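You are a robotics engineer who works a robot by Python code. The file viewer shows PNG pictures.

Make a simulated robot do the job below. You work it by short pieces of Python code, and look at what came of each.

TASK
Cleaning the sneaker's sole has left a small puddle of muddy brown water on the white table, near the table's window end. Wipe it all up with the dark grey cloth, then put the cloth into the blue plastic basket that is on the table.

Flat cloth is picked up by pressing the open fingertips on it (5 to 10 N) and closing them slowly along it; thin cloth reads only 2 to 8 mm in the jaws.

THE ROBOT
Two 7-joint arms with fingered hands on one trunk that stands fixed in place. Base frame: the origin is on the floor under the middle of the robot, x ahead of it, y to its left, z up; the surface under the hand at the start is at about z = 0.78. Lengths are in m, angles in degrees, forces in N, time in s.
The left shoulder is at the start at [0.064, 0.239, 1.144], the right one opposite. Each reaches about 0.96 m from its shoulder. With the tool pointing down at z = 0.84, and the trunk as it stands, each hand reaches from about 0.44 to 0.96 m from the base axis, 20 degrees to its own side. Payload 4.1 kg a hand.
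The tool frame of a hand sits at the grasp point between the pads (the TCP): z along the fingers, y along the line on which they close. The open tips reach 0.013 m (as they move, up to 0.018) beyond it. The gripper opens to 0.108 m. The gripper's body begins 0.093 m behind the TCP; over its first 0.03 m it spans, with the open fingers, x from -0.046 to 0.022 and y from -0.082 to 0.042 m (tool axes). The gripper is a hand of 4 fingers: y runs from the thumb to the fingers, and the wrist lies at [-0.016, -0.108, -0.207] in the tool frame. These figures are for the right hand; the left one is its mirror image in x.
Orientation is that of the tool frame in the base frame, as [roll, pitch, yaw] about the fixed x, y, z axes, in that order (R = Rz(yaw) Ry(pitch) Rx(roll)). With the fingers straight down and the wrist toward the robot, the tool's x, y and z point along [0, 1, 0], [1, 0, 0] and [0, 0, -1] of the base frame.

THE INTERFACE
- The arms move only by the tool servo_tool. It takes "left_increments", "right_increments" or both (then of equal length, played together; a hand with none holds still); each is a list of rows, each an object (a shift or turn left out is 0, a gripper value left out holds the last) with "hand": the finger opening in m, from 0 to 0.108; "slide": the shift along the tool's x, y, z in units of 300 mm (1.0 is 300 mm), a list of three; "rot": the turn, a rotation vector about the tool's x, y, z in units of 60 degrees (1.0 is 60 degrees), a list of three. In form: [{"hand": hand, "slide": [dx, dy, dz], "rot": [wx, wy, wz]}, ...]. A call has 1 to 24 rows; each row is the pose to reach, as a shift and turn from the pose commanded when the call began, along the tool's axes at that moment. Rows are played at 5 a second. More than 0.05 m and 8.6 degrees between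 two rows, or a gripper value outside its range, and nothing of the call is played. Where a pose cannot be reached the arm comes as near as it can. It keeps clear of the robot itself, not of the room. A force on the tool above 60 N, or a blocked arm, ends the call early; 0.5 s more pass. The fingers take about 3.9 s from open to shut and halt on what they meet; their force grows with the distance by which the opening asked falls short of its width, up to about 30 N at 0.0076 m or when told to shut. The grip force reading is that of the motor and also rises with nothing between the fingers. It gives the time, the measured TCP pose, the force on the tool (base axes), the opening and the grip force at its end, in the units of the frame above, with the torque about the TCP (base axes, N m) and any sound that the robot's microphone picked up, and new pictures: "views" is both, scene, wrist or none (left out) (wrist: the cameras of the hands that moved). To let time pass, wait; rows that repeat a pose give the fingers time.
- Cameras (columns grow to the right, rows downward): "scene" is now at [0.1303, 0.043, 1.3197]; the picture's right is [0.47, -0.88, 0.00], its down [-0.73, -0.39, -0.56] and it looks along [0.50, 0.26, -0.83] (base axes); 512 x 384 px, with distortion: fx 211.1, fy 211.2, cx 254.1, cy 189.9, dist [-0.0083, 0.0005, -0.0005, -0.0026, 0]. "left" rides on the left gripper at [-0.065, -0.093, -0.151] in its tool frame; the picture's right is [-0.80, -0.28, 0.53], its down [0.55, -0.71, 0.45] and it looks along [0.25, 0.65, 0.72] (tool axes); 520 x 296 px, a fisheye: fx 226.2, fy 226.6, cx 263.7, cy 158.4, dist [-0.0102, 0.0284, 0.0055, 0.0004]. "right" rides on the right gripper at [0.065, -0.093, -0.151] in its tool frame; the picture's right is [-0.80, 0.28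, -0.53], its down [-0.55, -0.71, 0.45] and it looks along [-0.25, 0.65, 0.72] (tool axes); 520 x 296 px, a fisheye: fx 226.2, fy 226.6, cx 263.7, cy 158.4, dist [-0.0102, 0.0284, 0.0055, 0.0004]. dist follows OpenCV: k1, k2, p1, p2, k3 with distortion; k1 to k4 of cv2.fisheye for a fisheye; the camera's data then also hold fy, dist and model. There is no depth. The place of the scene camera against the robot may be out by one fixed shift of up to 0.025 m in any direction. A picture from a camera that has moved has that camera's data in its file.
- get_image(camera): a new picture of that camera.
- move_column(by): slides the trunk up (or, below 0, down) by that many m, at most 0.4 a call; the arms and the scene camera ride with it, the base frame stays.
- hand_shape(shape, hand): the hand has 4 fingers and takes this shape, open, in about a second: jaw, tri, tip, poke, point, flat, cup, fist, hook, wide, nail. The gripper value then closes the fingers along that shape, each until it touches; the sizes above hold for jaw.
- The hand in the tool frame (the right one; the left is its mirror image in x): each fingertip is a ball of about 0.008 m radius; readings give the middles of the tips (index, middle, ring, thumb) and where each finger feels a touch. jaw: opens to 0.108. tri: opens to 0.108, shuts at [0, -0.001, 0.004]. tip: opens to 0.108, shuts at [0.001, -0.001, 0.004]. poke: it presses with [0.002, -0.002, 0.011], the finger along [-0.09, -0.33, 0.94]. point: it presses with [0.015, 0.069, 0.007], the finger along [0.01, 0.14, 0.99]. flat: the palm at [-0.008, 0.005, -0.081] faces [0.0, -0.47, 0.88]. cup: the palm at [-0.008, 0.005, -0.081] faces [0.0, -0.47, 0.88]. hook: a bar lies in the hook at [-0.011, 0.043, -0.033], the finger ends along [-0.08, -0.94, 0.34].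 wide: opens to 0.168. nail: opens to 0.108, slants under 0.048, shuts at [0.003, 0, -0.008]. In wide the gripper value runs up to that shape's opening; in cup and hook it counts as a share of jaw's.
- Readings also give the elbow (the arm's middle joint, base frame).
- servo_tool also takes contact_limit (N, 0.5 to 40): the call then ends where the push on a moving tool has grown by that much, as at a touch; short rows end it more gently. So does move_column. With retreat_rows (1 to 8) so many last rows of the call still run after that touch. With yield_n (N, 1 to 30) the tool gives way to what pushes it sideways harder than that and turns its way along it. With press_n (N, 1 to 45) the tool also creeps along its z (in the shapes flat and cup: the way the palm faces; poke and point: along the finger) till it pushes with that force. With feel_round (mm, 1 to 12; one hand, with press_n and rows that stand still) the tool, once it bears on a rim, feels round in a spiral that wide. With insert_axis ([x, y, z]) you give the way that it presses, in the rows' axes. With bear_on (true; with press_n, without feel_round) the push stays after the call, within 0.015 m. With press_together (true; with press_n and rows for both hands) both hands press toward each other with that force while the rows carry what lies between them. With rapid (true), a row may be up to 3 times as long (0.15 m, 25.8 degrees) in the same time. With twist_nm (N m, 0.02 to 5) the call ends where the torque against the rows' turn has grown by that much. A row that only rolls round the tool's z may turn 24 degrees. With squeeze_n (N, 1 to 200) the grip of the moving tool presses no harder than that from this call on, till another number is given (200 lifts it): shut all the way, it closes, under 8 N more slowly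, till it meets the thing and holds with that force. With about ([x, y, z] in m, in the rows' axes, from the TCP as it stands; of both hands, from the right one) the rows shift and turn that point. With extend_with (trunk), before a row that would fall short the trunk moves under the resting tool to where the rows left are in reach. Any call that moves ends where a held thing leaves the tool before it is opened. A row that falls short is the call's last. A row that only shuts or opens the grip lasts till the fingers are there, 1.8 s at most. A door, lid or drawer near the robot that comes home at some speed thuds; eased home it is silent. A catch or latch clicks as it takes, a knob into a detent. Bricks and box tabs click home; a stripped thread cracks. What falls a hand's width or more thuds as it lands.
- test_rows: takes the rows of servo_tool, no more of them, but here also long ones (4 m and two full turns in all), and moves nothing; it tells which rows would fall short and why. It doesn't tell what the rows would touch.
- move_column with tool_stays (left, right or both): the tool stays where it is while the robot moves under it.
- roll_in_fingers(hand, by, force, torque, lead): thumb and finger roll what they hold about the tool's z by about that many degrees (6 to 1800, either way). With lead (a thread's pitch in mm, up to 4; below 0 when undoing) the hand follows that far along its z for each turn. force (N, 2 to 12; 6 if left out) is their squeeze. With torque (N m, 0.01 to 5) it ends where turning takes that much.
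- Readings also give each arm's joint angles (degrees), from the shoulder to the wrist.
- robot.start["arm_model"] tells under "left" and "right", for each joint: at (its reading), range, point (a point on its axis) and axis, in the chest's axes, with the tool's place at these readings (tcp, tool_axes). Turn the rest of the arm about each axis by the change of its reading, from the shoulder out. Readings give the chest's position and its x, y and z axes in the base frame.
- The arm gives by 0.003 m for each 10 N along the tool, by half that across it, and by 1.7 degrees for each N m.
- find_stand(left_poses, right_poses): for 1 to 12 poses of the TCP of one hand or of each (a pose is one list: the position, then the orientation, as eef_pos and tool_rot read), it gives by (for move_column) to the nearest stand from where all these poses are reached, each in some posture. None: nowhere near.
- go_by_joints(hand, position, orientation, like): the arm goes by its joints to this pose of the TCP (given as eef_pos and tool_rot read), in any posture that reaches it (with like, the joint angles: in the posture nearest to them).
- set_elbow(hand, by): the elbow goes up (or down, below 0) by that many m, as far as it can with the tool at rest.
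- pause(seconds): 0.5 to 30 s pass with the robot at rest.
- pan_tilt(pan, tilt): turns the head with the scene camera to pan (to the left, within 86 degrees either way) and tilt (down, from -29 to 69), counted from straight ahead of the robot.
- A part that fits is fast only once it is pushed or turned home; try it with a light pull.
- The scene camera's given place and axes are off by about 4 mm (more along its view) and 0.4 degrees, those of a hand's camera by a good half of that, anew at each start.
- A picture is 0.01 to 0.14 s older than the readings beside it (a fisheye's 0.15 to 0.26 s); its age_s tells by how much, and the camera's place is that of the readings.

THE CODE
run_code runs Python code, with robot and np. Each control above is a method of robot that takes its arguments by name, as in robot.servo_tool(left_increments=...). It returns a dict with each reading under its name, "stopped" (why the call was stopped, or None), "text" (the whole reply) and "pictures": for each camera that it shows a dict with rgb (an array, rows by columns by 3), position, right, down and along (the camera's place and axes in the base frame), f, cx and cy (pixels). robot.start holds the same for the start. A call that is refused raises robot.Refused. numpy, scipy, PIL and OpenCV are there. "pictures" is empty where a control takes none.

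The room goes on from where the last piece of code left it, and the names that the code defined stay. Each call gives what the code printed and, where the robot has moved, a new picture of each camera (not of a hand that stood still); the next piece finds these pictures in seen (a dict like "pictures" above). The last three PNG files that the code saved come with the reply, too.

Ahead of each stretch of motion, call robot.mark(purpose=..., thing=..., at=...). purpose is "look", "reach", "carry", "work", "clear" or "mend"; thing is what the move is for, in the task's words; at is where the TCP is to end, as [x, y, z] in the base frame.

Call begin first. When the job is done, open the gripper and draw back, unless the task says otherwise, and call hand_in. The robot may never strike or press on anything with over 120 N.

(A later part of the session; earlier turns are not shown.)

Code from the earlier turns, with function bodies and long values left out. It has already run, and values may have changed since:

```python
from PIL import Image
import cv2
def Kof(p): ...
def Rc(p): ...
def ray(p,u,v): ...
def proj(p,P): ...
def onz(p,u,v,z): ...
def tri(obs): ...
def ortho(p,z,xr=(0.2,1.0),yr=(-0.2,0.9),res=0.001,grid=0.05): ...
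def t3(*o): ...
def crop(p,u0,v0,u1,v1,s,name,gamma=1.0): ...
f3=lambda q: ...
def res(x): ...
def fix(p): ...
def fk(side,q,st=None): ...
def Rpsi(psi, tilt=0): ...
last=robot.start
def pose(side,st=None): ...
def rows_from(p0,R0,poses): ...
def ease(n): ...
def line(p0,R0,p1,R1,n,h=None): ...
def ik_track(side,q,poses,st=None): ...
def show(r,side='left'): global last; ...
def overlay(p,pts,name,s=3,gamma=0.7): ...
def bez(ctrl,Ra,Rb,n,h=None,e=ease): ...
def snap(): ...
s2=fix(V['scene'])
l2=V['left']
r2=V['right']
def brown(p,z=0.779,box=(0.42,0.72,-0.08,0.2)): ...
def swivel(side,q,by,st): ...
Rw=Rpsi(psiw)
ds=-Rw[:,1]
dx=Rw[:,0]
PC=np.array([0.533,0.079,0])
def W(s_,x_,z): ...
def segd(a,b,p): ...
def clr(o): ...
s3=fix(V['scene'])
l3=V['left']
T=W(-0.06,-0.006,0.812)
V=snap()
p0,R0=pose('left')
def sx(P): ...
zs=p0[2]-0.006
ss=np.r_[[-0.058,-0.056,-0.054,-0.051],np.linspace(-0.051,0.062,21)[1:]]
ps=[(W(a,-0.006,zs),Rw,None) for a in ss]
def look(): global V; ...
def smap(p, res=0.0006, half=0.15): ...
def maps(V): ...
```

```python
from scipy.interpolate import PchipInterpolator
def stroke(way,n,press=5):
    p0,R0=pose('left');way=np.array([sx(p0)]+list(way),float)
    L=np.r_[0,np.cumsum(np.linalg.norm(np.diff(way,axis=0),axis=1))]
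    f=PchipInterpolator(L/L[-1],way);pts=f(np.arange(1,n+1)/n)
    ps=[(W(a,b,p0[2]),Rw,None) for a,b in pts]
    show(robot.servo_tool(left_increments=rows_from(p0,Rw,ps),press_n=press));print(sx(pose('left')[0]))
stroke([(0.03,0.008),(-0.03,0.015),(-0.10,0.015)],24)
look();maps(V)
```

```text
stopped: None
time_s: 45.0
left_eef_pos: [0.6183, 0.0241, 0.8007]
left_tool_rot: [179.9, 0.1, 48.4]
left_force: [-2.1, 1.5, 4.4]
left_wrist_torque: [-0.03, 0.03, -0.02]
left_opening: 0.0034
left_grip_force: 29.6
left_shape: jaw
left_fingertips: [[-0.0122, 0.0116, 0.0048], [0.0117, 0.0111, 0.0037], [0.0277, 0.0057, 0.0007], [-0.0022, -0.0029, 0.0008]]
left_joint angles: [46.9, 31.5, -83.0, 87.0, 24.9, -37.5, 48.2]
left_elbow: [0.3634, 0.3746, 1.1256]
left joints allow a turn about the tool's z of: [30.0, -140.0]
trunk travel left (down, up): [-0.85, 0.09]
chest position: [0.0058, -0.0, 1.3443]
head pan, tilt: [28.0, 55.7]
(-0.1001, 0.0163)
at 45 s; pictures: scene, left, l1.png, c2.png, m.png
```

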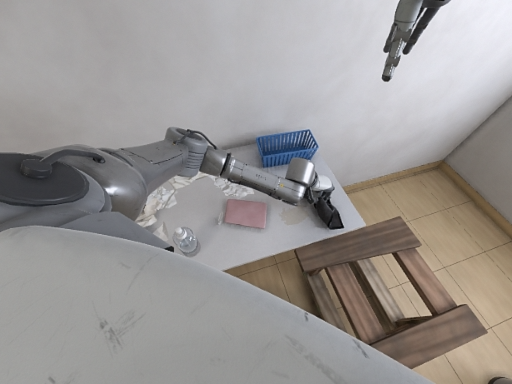

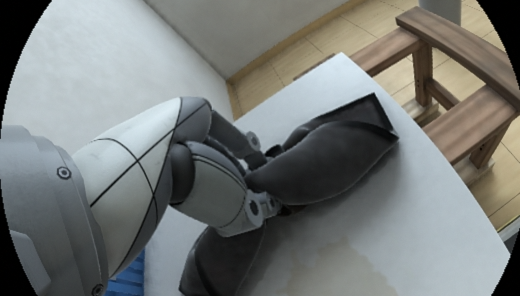

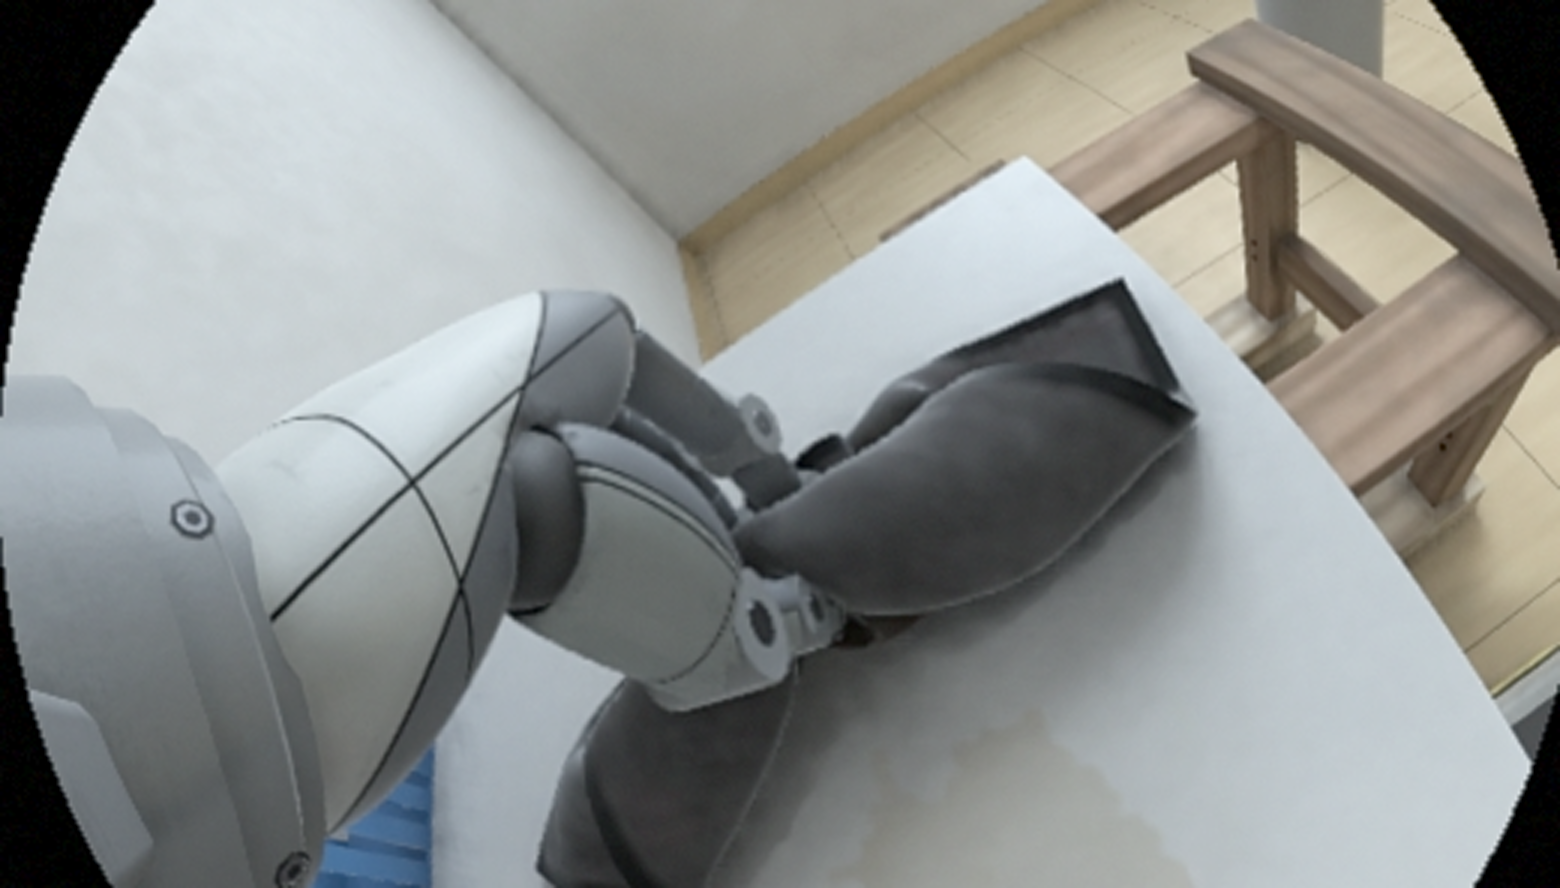

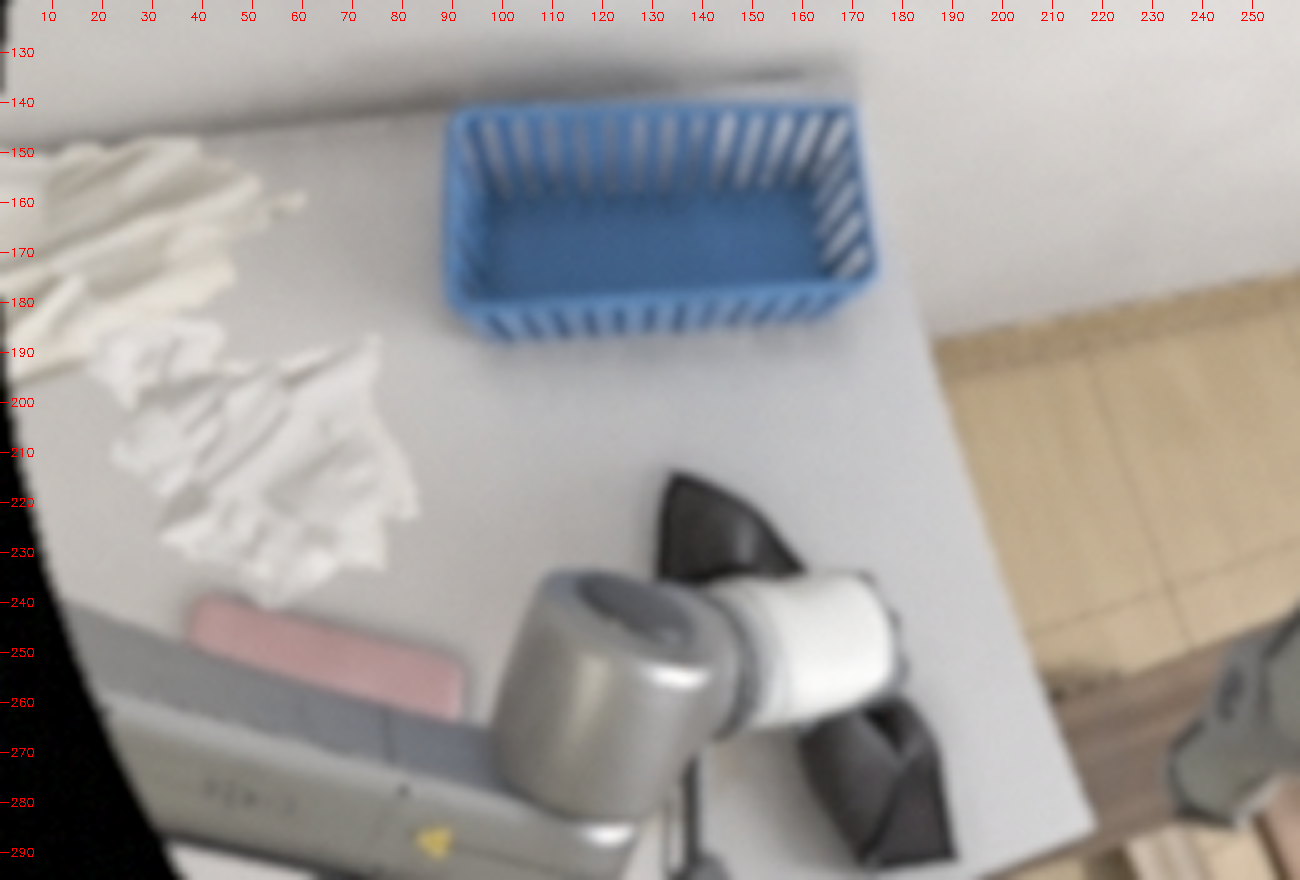

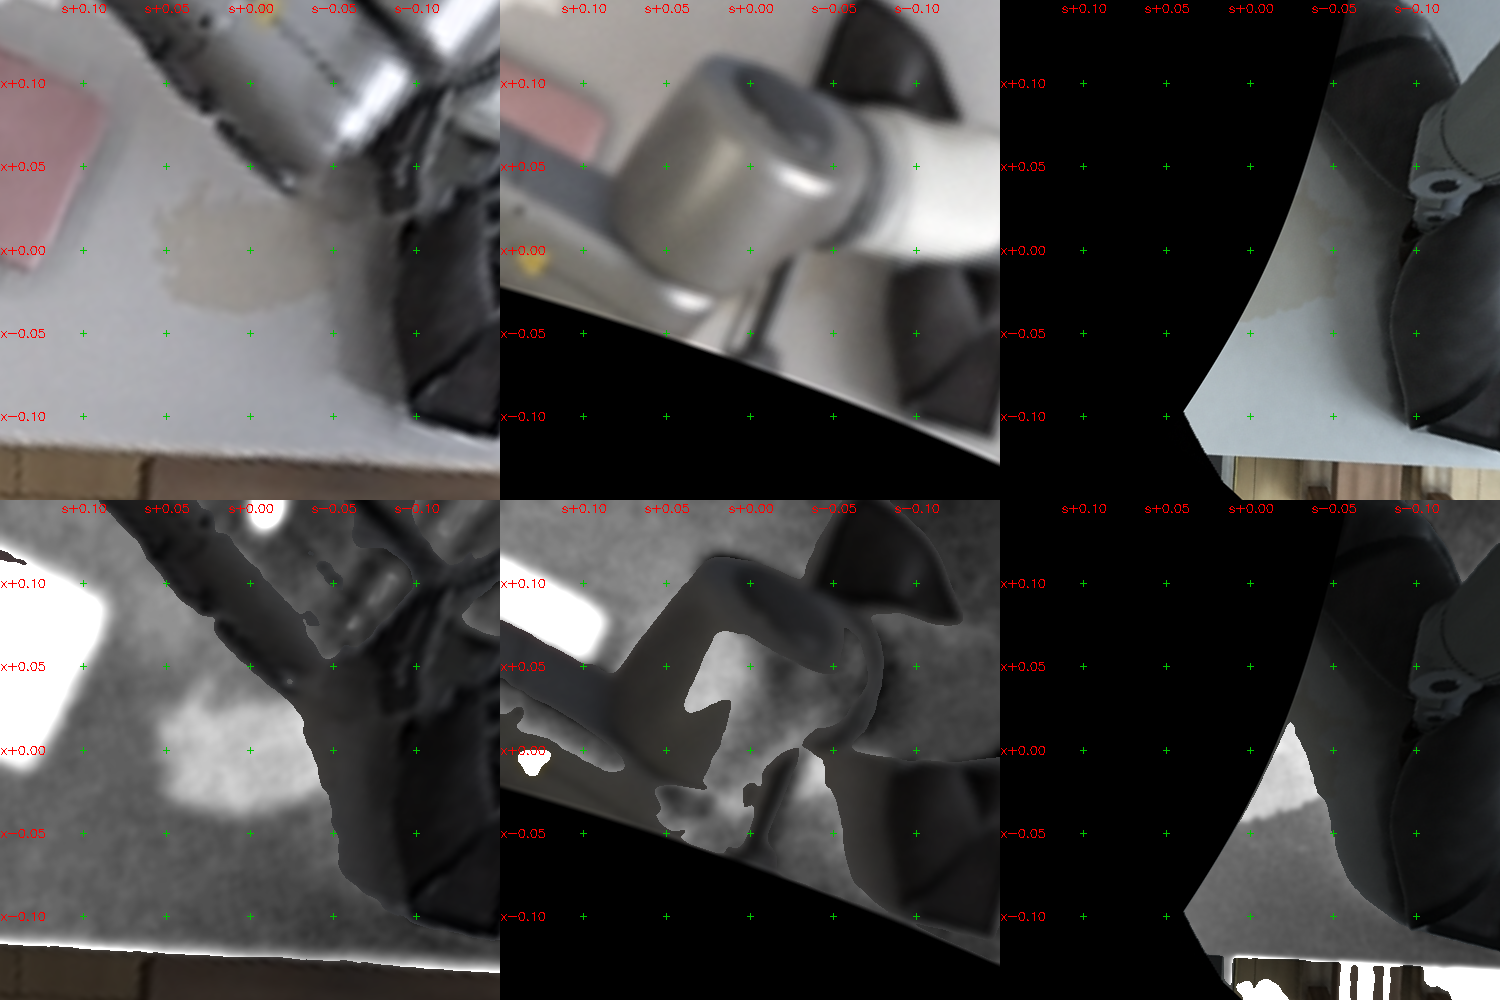

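```python
HIST=[V]
def tint(p,S=np.arange(0.08,-0.081,-0.02),X=np.arange(0.06,-0.061,-0.015)):
    out=np.zeros((len(X),len(S)))
    for i,x in enumerate(X):
        for j,s_ in enumerate(S):
            P=np.array([W(s_+a,x+b,0.779) for a in np.linspace(-.007,.007,7) for b in np.linspace(-.005,.005,5)])
            uv=proj(p,P).astype(np.float32);c=cv2.remap(p['rgb'].astype(np.float32),uv[None,:,0],uv[None,:,1],cv2.INTER_LINEAR)[0].mean(0)
            out[i,j]=1000*(c[0]-c[2])/(c.mean()+1)
    return out.round().astype(int)
print(tint(fix(V['scene'])))
stroke([(-0.07,-0.008),(-0.03,-0.02),(0.03,-0.02),(0.072,-0.016)],18,press=9)
if last['stopped'] is None: stroke([(0.06,-0.002),(0.0,0.002),(-0.10,0.008)],18,press=9)
look();maps(V);HIST.append(V)
print(tint(fix(V['scene'])))
```

```text
[[-16  -3   0  -4  -1  19 -28 -46 -28]
 [-27 -19 -11   2 -12 -34  21  26  -3]
 [-30 -18  14  14  19  21  55  34  20]
 [-27  -9  52  58  53  62  65  31  32]
 [-28 -13  43  58  55  56  61  21  26]
 [-29 -24  45  58  54  53  60  16  25]
 [-33 -29  17  38  44  22  -2   2  11]
 [-32 -35 -35 -30 -25 -34 -27 -12   6]
 [-33 -35 -35 -39 -40 -42 -34 -12   1]]
stopped: None
time_s: 49.1
left_eef_pos: [0.4693, 0.1121, 0.7975]
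left_tool_rot: [179.4, 0.2, 48.4]
left_force: [2.6, -2.3, 10.0]
left_wrist_torque: [-0.13, -0.06, -0.02]
left_opening: 0.0034
left_grip_force: 30.2
left_shape: jaw
left_fingertips: [[-0.0118, 0.0115, 0.0044], [0.0117, 0.0111, 0.0037], [0.0277, 0.0057, 0.0007], [-0.0022, -0.0029, 0.0008]]
left_joint angles: [28.3, 47.6, -79.4, 111.7, 6.0, -42.7, 53.1]
left_elbow: [0.2458, 0.4863, 1.1038]
left joints allow a turn about the tool's z of: [320.0, -130.0]
trunk travel left (down, up): [-0.85, 0.09]
chest position: [0.0058, 0.0003, 1.3437]
head pan, tilt: [28.0, 55.7]
(0.0695, -0.018)
stopped: None
time_s: 53.3
left_eef_pos: [0.6107, 0.0201, 0.8]
left_tool_rot: [180.0, 0.2, 48.4]
left_force: [-2.8, 1.0, 7.8]
left_wrist_torque: [-0.02, 0.03, 0.0]
left_opening: 0.0034
left_grip_force: 29.8
left_shape: jaw
left_fingertips: [[-0.0115, 0.0117, 0.0039], [0.0117, 0.0111, 0.0037], [0.0277, 0.0057, 0.0007], [-0.0022, -0.0029, 0.0008]]
left_joint angles: [44.6, 30.8, -80.2, 87.7, 24.5, -39.3, 45.8]
left_elbow: [0.3563, 0.3732, 1.1138]
left joints allow a turn about the tool's z of: [30.0, -130.0]
trunk travel left (down, up): [-0.85, 0.09]
chest position: [0.006, 0.0002, 1.3437]
head pan, tilt: [28.0, 55.7]
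(-0.0972, 0.0082)
[[-11   5   2   2   7   6 -48 -56 -78]
 [-22 -12   4   3  -6  16  -3 -26 -22]
 [-27 -18   6  28   7 -27  48  33 -40]
 [-23  -4  19  34  18  14  36  23 -19]
 [-25 -10  14  20  17  21  28  21  20]
 [-32 -27  10  16  16  14  27  13  25]
 [-30 -27  -2   7  11  -7  -6   5   7]
 [-28 -34 -33 -30 -27 -36 -24  -5   5]
 [-31 -34 -33 -37 -39 -40 -32 -16   4]]
at 53 s; pictures: scene, left, l1.png, c2.png, m.png
```

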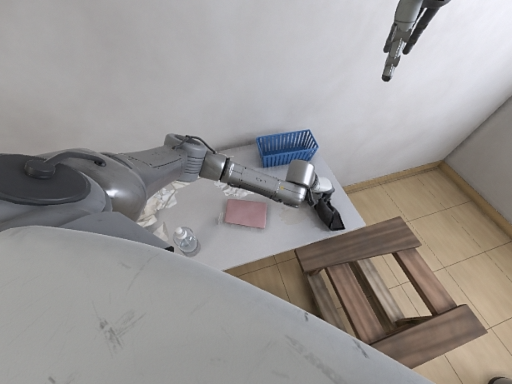

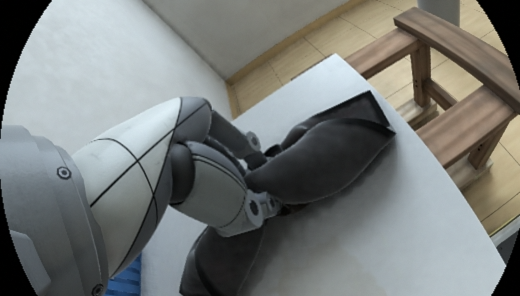

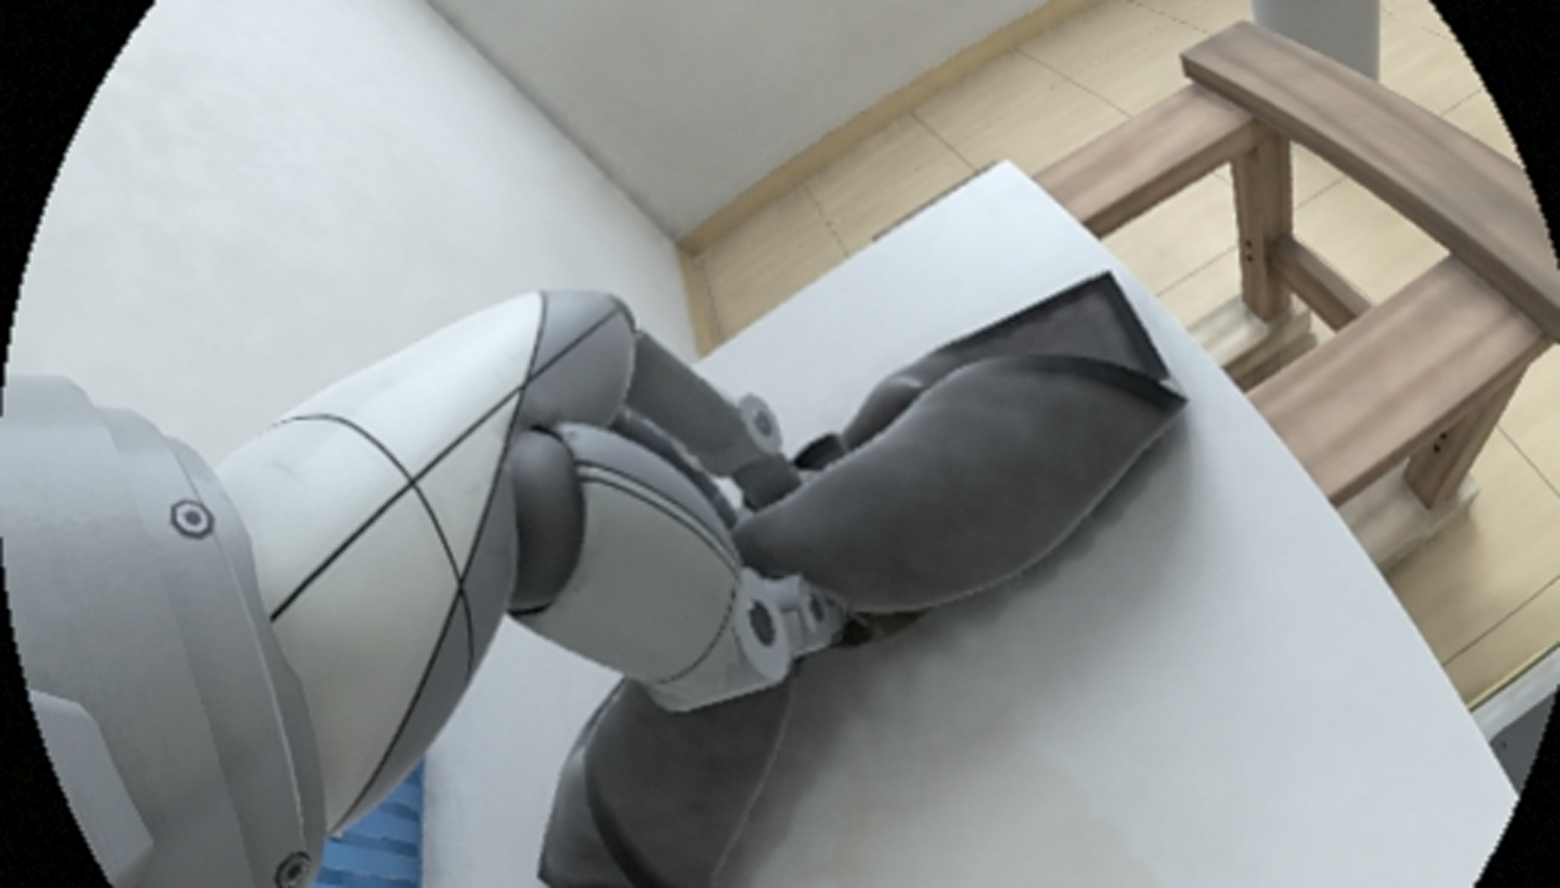

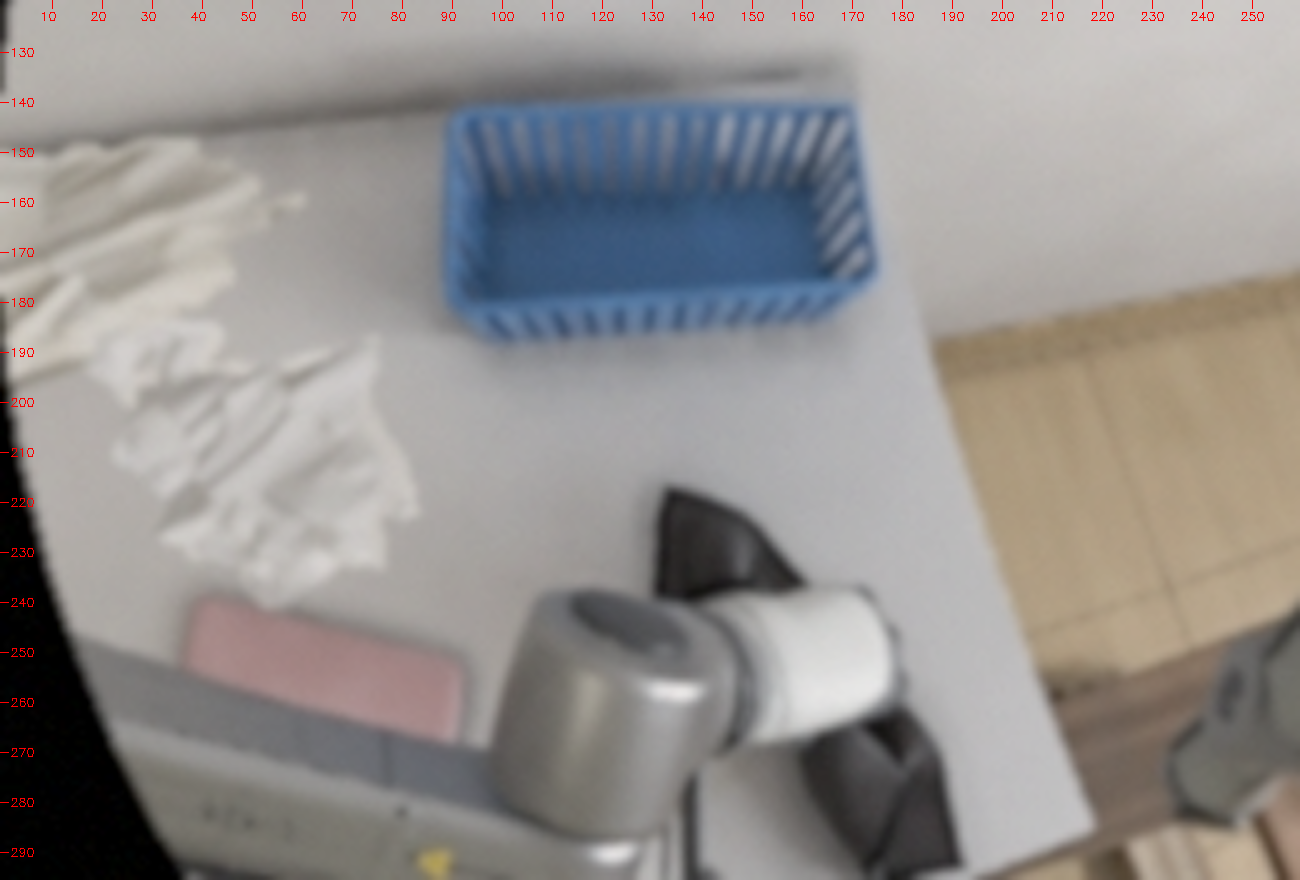

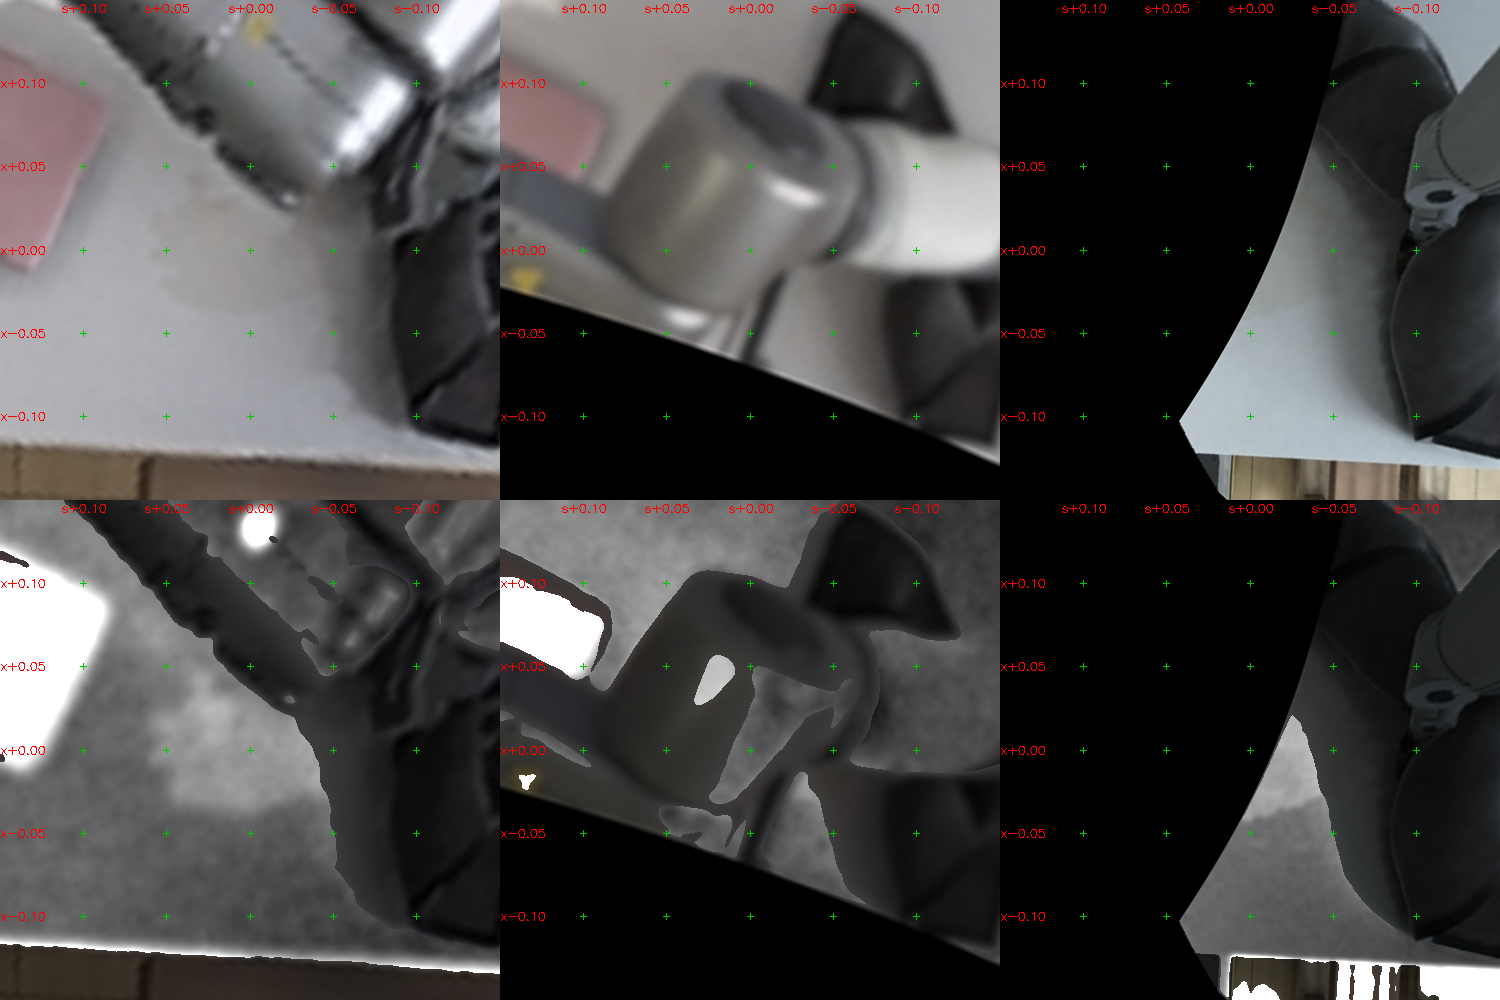

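```python
for way in ([(-0.075,0.026),(0.0,0.032),(0.062,0.028)],
            [(0.066,0.016),(0.0,0.016),(-0.072,0.014)],
            [(-0.066,-0.008),(-0.02,-0.02),(0.03,-0.02),(0.072,-0.012)],
            [(0.064,0.0),(0.0,0.002),(-0.10,0.012)]):
    stroke(way,14,press=9)
    if last['stopped']: break
look();maps(V);HIST.append(V)
print(tint(fix(V['scene'])))
```

```text
stopped: None
time_s: 56.6
left_eef_pos: [0.5086, 0.1406, 0.7989]
left_tool_rot: [179.4, 0.1, 48.5]
left_force: [3.0, -2.3, 9.3]
left_wrist_torque: [-0.13, -0.06, -0.01]
left_opening: 0.0034
left_grip_force: 29.6
left_shape: jaw
left_fingertips: [[-0.0124, 0.0119, 0.0045], [0.0117, 0.0111, 0.0037], [0.0277, 0.0057, 0.0007], [-0.0022, -0.0029, 0.0008]]
left_joint angles: [29.8, 49.0, -76.4, 107.8, 13.1, -38.3, 47.2]
left_elbow: [0.2605, 0.4923, 1.1168]
left joints allow a turn about the tool's z of: [320.0, -130.0]
trunk travel left (down, up): [-0.85, 0.09]
chest position: [0.0059, 0.0004, 1.3437]
head pan, tilt: [28.0, 55.7]
(0.0594, 0.0295)
stopped: None
time_s: 60.0
left_eef_pos: [0.594, 0.0433, 0.7984]
left_tool_rot: [179.9, 0.3, 48.6]
left_force: [-2.6, 2.5, 6.9]
left_wrist_torque: [-0.02, -0.01, -0.01]
left_opening: 0.0034
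left_grip_force: 29.9
left_shape: jaw
left_fingertips: [[-0.0125, 0.0102, 0.0044], [0.0117, 0.0111, 0.0037], [0.0277, 0.0057, 0.0007], [-0.0022, -0.0029, 0.0008]]
left_joint angles: [40.8, 33.7, -77.3, 92.2, 22.9, -40.9, 43.7]
left_elbow: [0.3339, 0.3965, 1.1037]
left joints allow a turn about the tool's z of: [30.0, -130.0]
trunk travel left (down, up): [-0.85, 0.09]
chest position: [0.006, 0.0003, 1.3437]
head pan, tilt: [28.0, 55.7]
(-0.0692, 0.0143)
stopped: None
time_s: 63.3
left_eef_pos: [0.4713, 0.1156, 0.7984]
left_tool_rot: [179.4, 0.3, 48.4]
left_force: [1.6, -3.3, 9.6]
left_wrist_torque: [-0.14, -0.08, -0.02]
left_opening: 0.0034
left_grip_force: 29.8
left_shape: jaw
left_fingertips: [[-0.012, 0.0119, 0.004], [0.0117, 0.0111, 0.0037], [0.0277, 0.0057, 0.0007], [-0.0022, -0.0029, 0.0008]]
left_joint angles: [25.1, 46.5, -74.7, 111.8, 8.6, -43.7, 47.4]
left_elbow: [0.2341, 0.486, 1.0979]
left joints allow a turn about the tool's z of: [320.0, -130.0]
trunk travel left (down, up): [-0.85, 0.09]
chest position: [0.0057, 0.0003, 1.3437]
head pan, tilt: [28.0, 55.7]
(0.0703, -0.0141)
stopped: None
time_s: 66.6
left_eef_pos: [0.6142, 0.0239, 0.7987]
left_tool_rot: [180.0, 0.1, 48.4]
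left_force: [-3.2, 2.6, 8.7]
left_wrist_torque: [-0.08, 0.02, -0.01]
left_opening: 0.0034
left_grip_force: 29.5
left_shape: jaw
left_fingertips: [[-0.0122, 0.0107, 0.0045], [0.0117, 0.0111, 0.0037], [0.0277, 0.0057, 0.0007], [-0.0022, -0.0029, 0.0008]]
left_joint angles: [42.1, 29.7, -75.5, 87.3, 25.7, -41.1, 40.4]
left_elbow: [0.3442, 0.3712, 1.0984]
left joints allow a turn about the tool's z of: [30.0, -120.0]
trunk travel left (down, up): [-0.85, 0.09]
chest position: [0.0063, 0.0002, 1.3437]
head pan, tilt: [28.0, 55.7]
(-0.0972, 0.0134)
[[ -7   0   3  -7  39   6 -34 -62 -57]
 [-25 -15  -9  -4  -5 -14 -30 -33 -61]
 [-24 -17 -18  -4 -14 -16 -40  34 -10]
 [-25 -24 -16 -10 -17 -16  -4  17  24]
 [-27 -23 -23 -14 -14 -21  -4   6  26]
 [-30 -29 -23 -18 -19 -25 -12   3   8]
 [-30 -34 -27 -19 -23 -33 -20  -1  11]
 [-31 -35 -32 -34 -32 -35 -24  -8   0]
 [-32 -37 -36 -38 -36 -41 -35 -15  -6]]
at 67 s; pictures: scene, left, l1.png, c2.png, m.png
```

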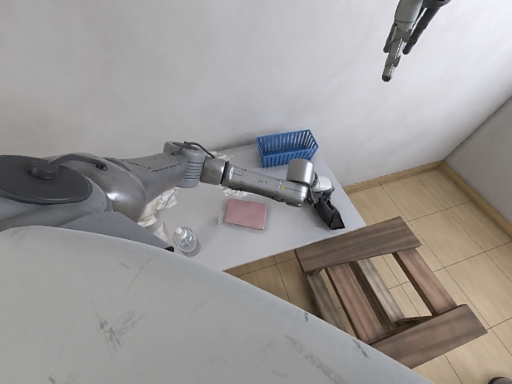

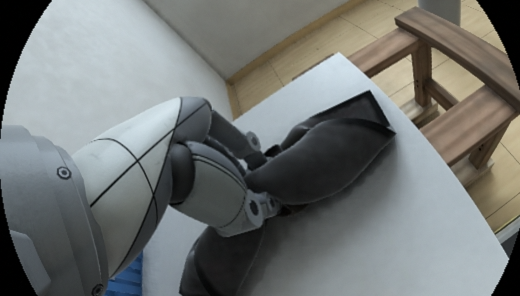

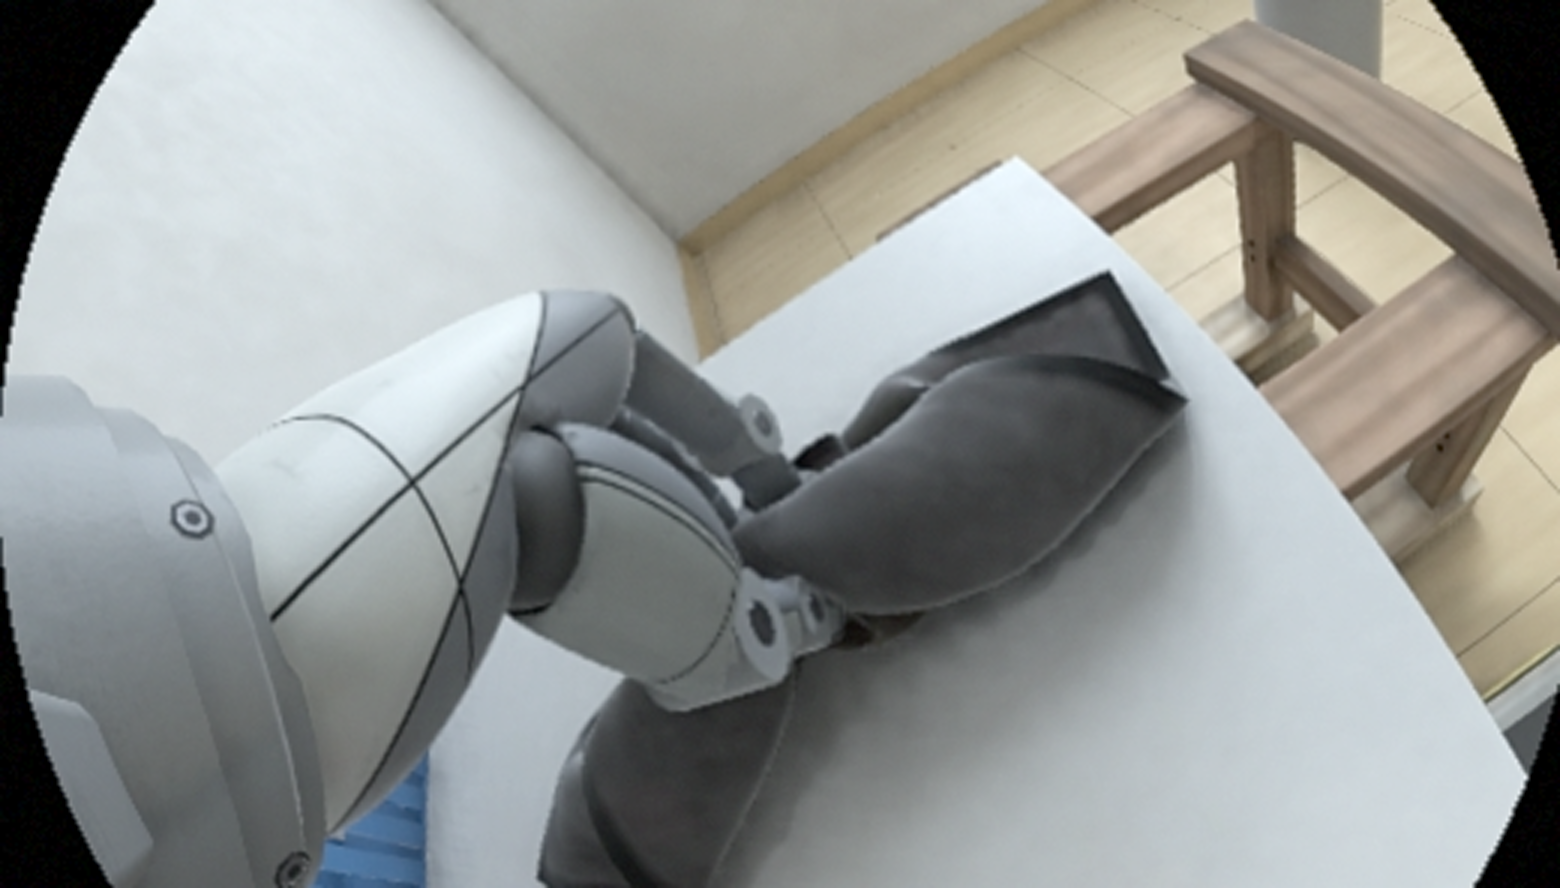

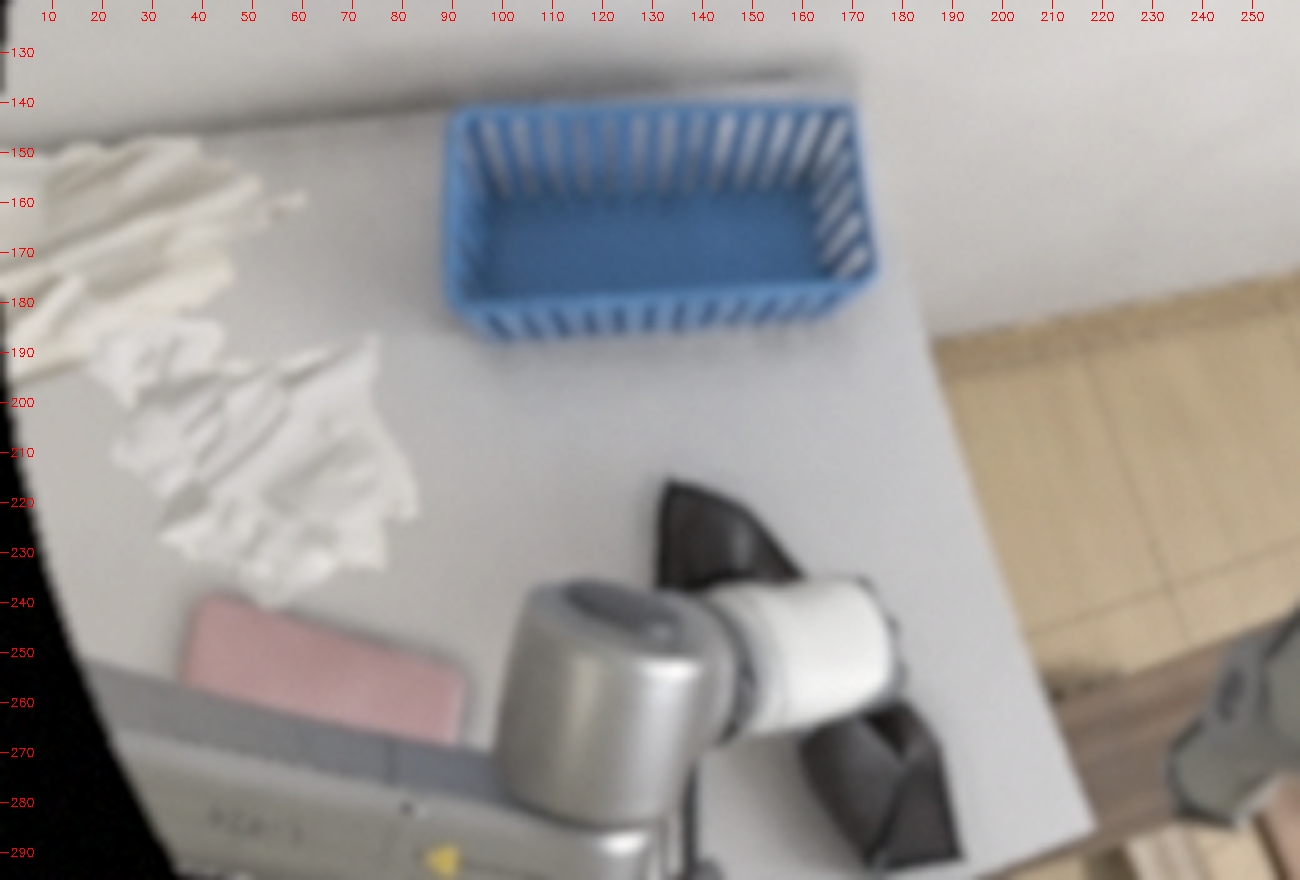

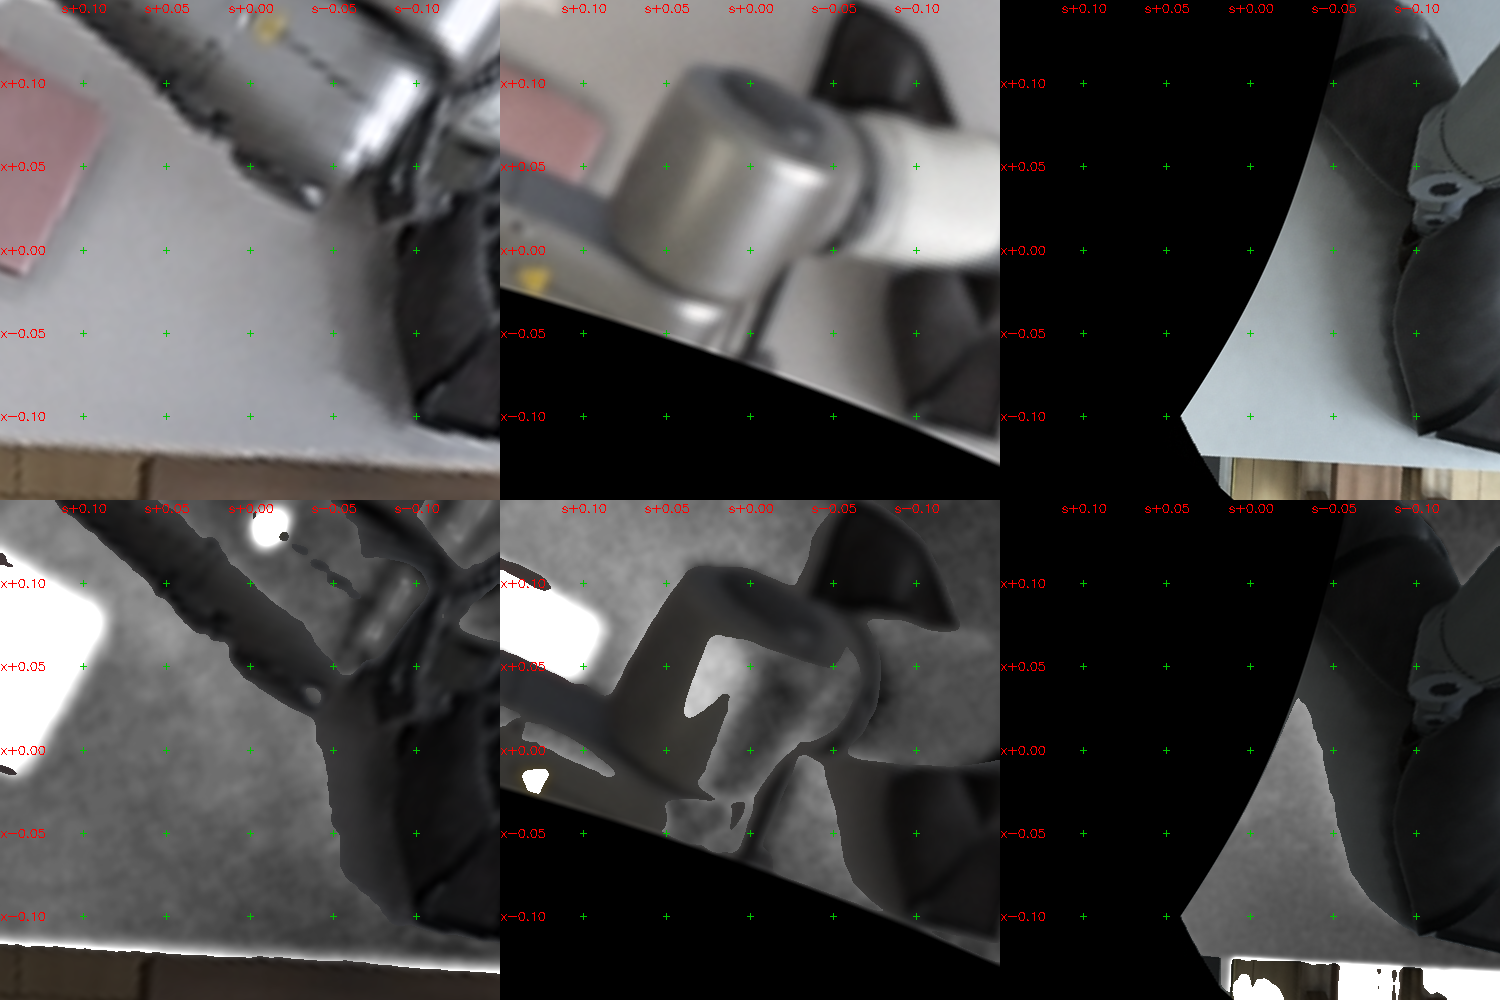

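```python
for way in ([(-0.07,-0.006),(-0.02,-0.014),(0.03,-0.014),(0.068,-0.004)],
            [(0.06,0.012),(0.0,0.02),(-0.07,0.02)]):
    stroke(way,15,press=9)
    if last['stopped']: break
p0,R0=pose('left')
rim=np.array([[0.7547,0.3611,0.8712],[0.6691,0.2884,0.8695],[0.8224,0.105,0.8716],[0.9102,0.1771,0.8745]])
BC=rim.mean(0);bl=(rim[0]+rim[1]-rim[2]-rim[3]);bl[2]=0;bl/=np.linalg.norm(bl);bn=np.array([bl[1],-bl[0],0])
psib=np.degrees(np.arctan2(bn[1],bn[0]));Rb=Rpsi(psib);print(BC,psib)
T=BC+bn*0.005+[0,0,0.155]
psB=bez([p0,p0+[0,0.01,0.14],p0+[0.02,0.10,0.26],T],R0,Rb,22)
o=ik_track('left',last['left_joint angles'],psB,last);print(clr(o),o[-1])
for P,R,h in psB[::2]: print(P.round(3),round(float((P-BC)@bn),3))
print(robot.test_rows(left_increments=rows_from(p0,R0,psB))['text'])
overlay(V['right'],rim,'r1.png')
```

```text
stopped: None
time_s: 70.1
left_eef_pos: [0.4827, 0.1183, 0.7992]
left_tool_rot: [179.4, 0.2, 48.4]
left_force: [1.8, -3.2, 9.9]
left_wrist_torque: [-0.13, -0.07, -0.03]
left_opening: 0.0034
left_grip_force: 29.6
left_shape: jaw
left_fingertips: [[-0.0116, 0.0117, 0.0035], [0.0117, 0.0111, 0.0037], [0.0277, 0.0057, 0.0007], [-0.0022, -0.0029, 0.0008]]
left_joint angles: [24.6, 45.9, -72.6, 110.9, 10.8, -43.6, 44.4]
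left_elbow: [0.2335, 0.4831, 1.0932]
left joints allow a turn about the tool's z of: [60.0, -130.0]
trunk travel left (down, up): [-0.85, 0.09]
chest position: [0.0057, 0.0003, 1.3437]
head pan, tilt: [28.0, 55.7]
(0.0637, -0.0045)
stopped: None
time_s: 73.7
left_eef_pos: [0.5967, 0.0501, 0.7987]
left_tool_rot: [179.8, 0.2, 48.5]
left_force: [-2.0, 2.3, 8.2]
left_wrist_torque: [-0.05, -0.02, -0.01]
left_opening: 0.0034
left_grip_force: 29.6
left_shape: jaw
left_fingertips: [[-0.0125, 0.0114, 0.0045], [0.0117, 0.0111, 0.0037], [0.0277, 0.0057, 0.0007], [-0.0022, -0.0029, 0.0008]]
left_joint angles: [38.5, 33.3, -73.5, 92.1, 24.3, -41.9, 39.1]
left_elbow: [0.3254, 0.3975, 1.0936]
left joints allow a turn about the tool's z of: [30.0, -130.0]
trunk travel left (down, up): [-0.85, 0.09]
chest position: [0.0061, 0.0004, 1.3437]
head pan, tilt: [28.0, 55.7]
(-0.0667, 0.0211)
[0.7891 0.2329 0.8717] 40.04707892358848
(np.float64(0.174), np.float64(0.165)) (array([ 55.28975611,  30.41263023, -48.76607365,  75.39257289,
        23.09656337, -90.96977409,  83.35361219]), array([0.41294977, 0.35508485, 1.18295388]), array([0.69967518, 0.17894221, 1.23365145]))
[0.597 0.051 0.806] -0.265
[0.597 0.054 0.829] -0.262
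[0.599 0.06  0.862] -0.257
[0.603 0.073 0.902] -0.245
[0.614 0.093 0.946] -0.224
[0.634 0.121 0.985] -0.19
[0.665 0.153 1.014] -0.147
[0.701 0.182 1.028] -0.1
[0.737 0.206 1.032] -0.058
[0.766 0.222 1.031] -0.024
[0.787 0.233 1.028] -0.002
every row is in reach
left fingertips at the last pose, as now bent (base frame): [[0.81, 0.232, 1.02], [0.795, 0.25, 1.02], [0.781, 0.259, 1.023], [0.793, 0.231, 1.023]]
at 74 s; pictures: scene, left, r1.png
```

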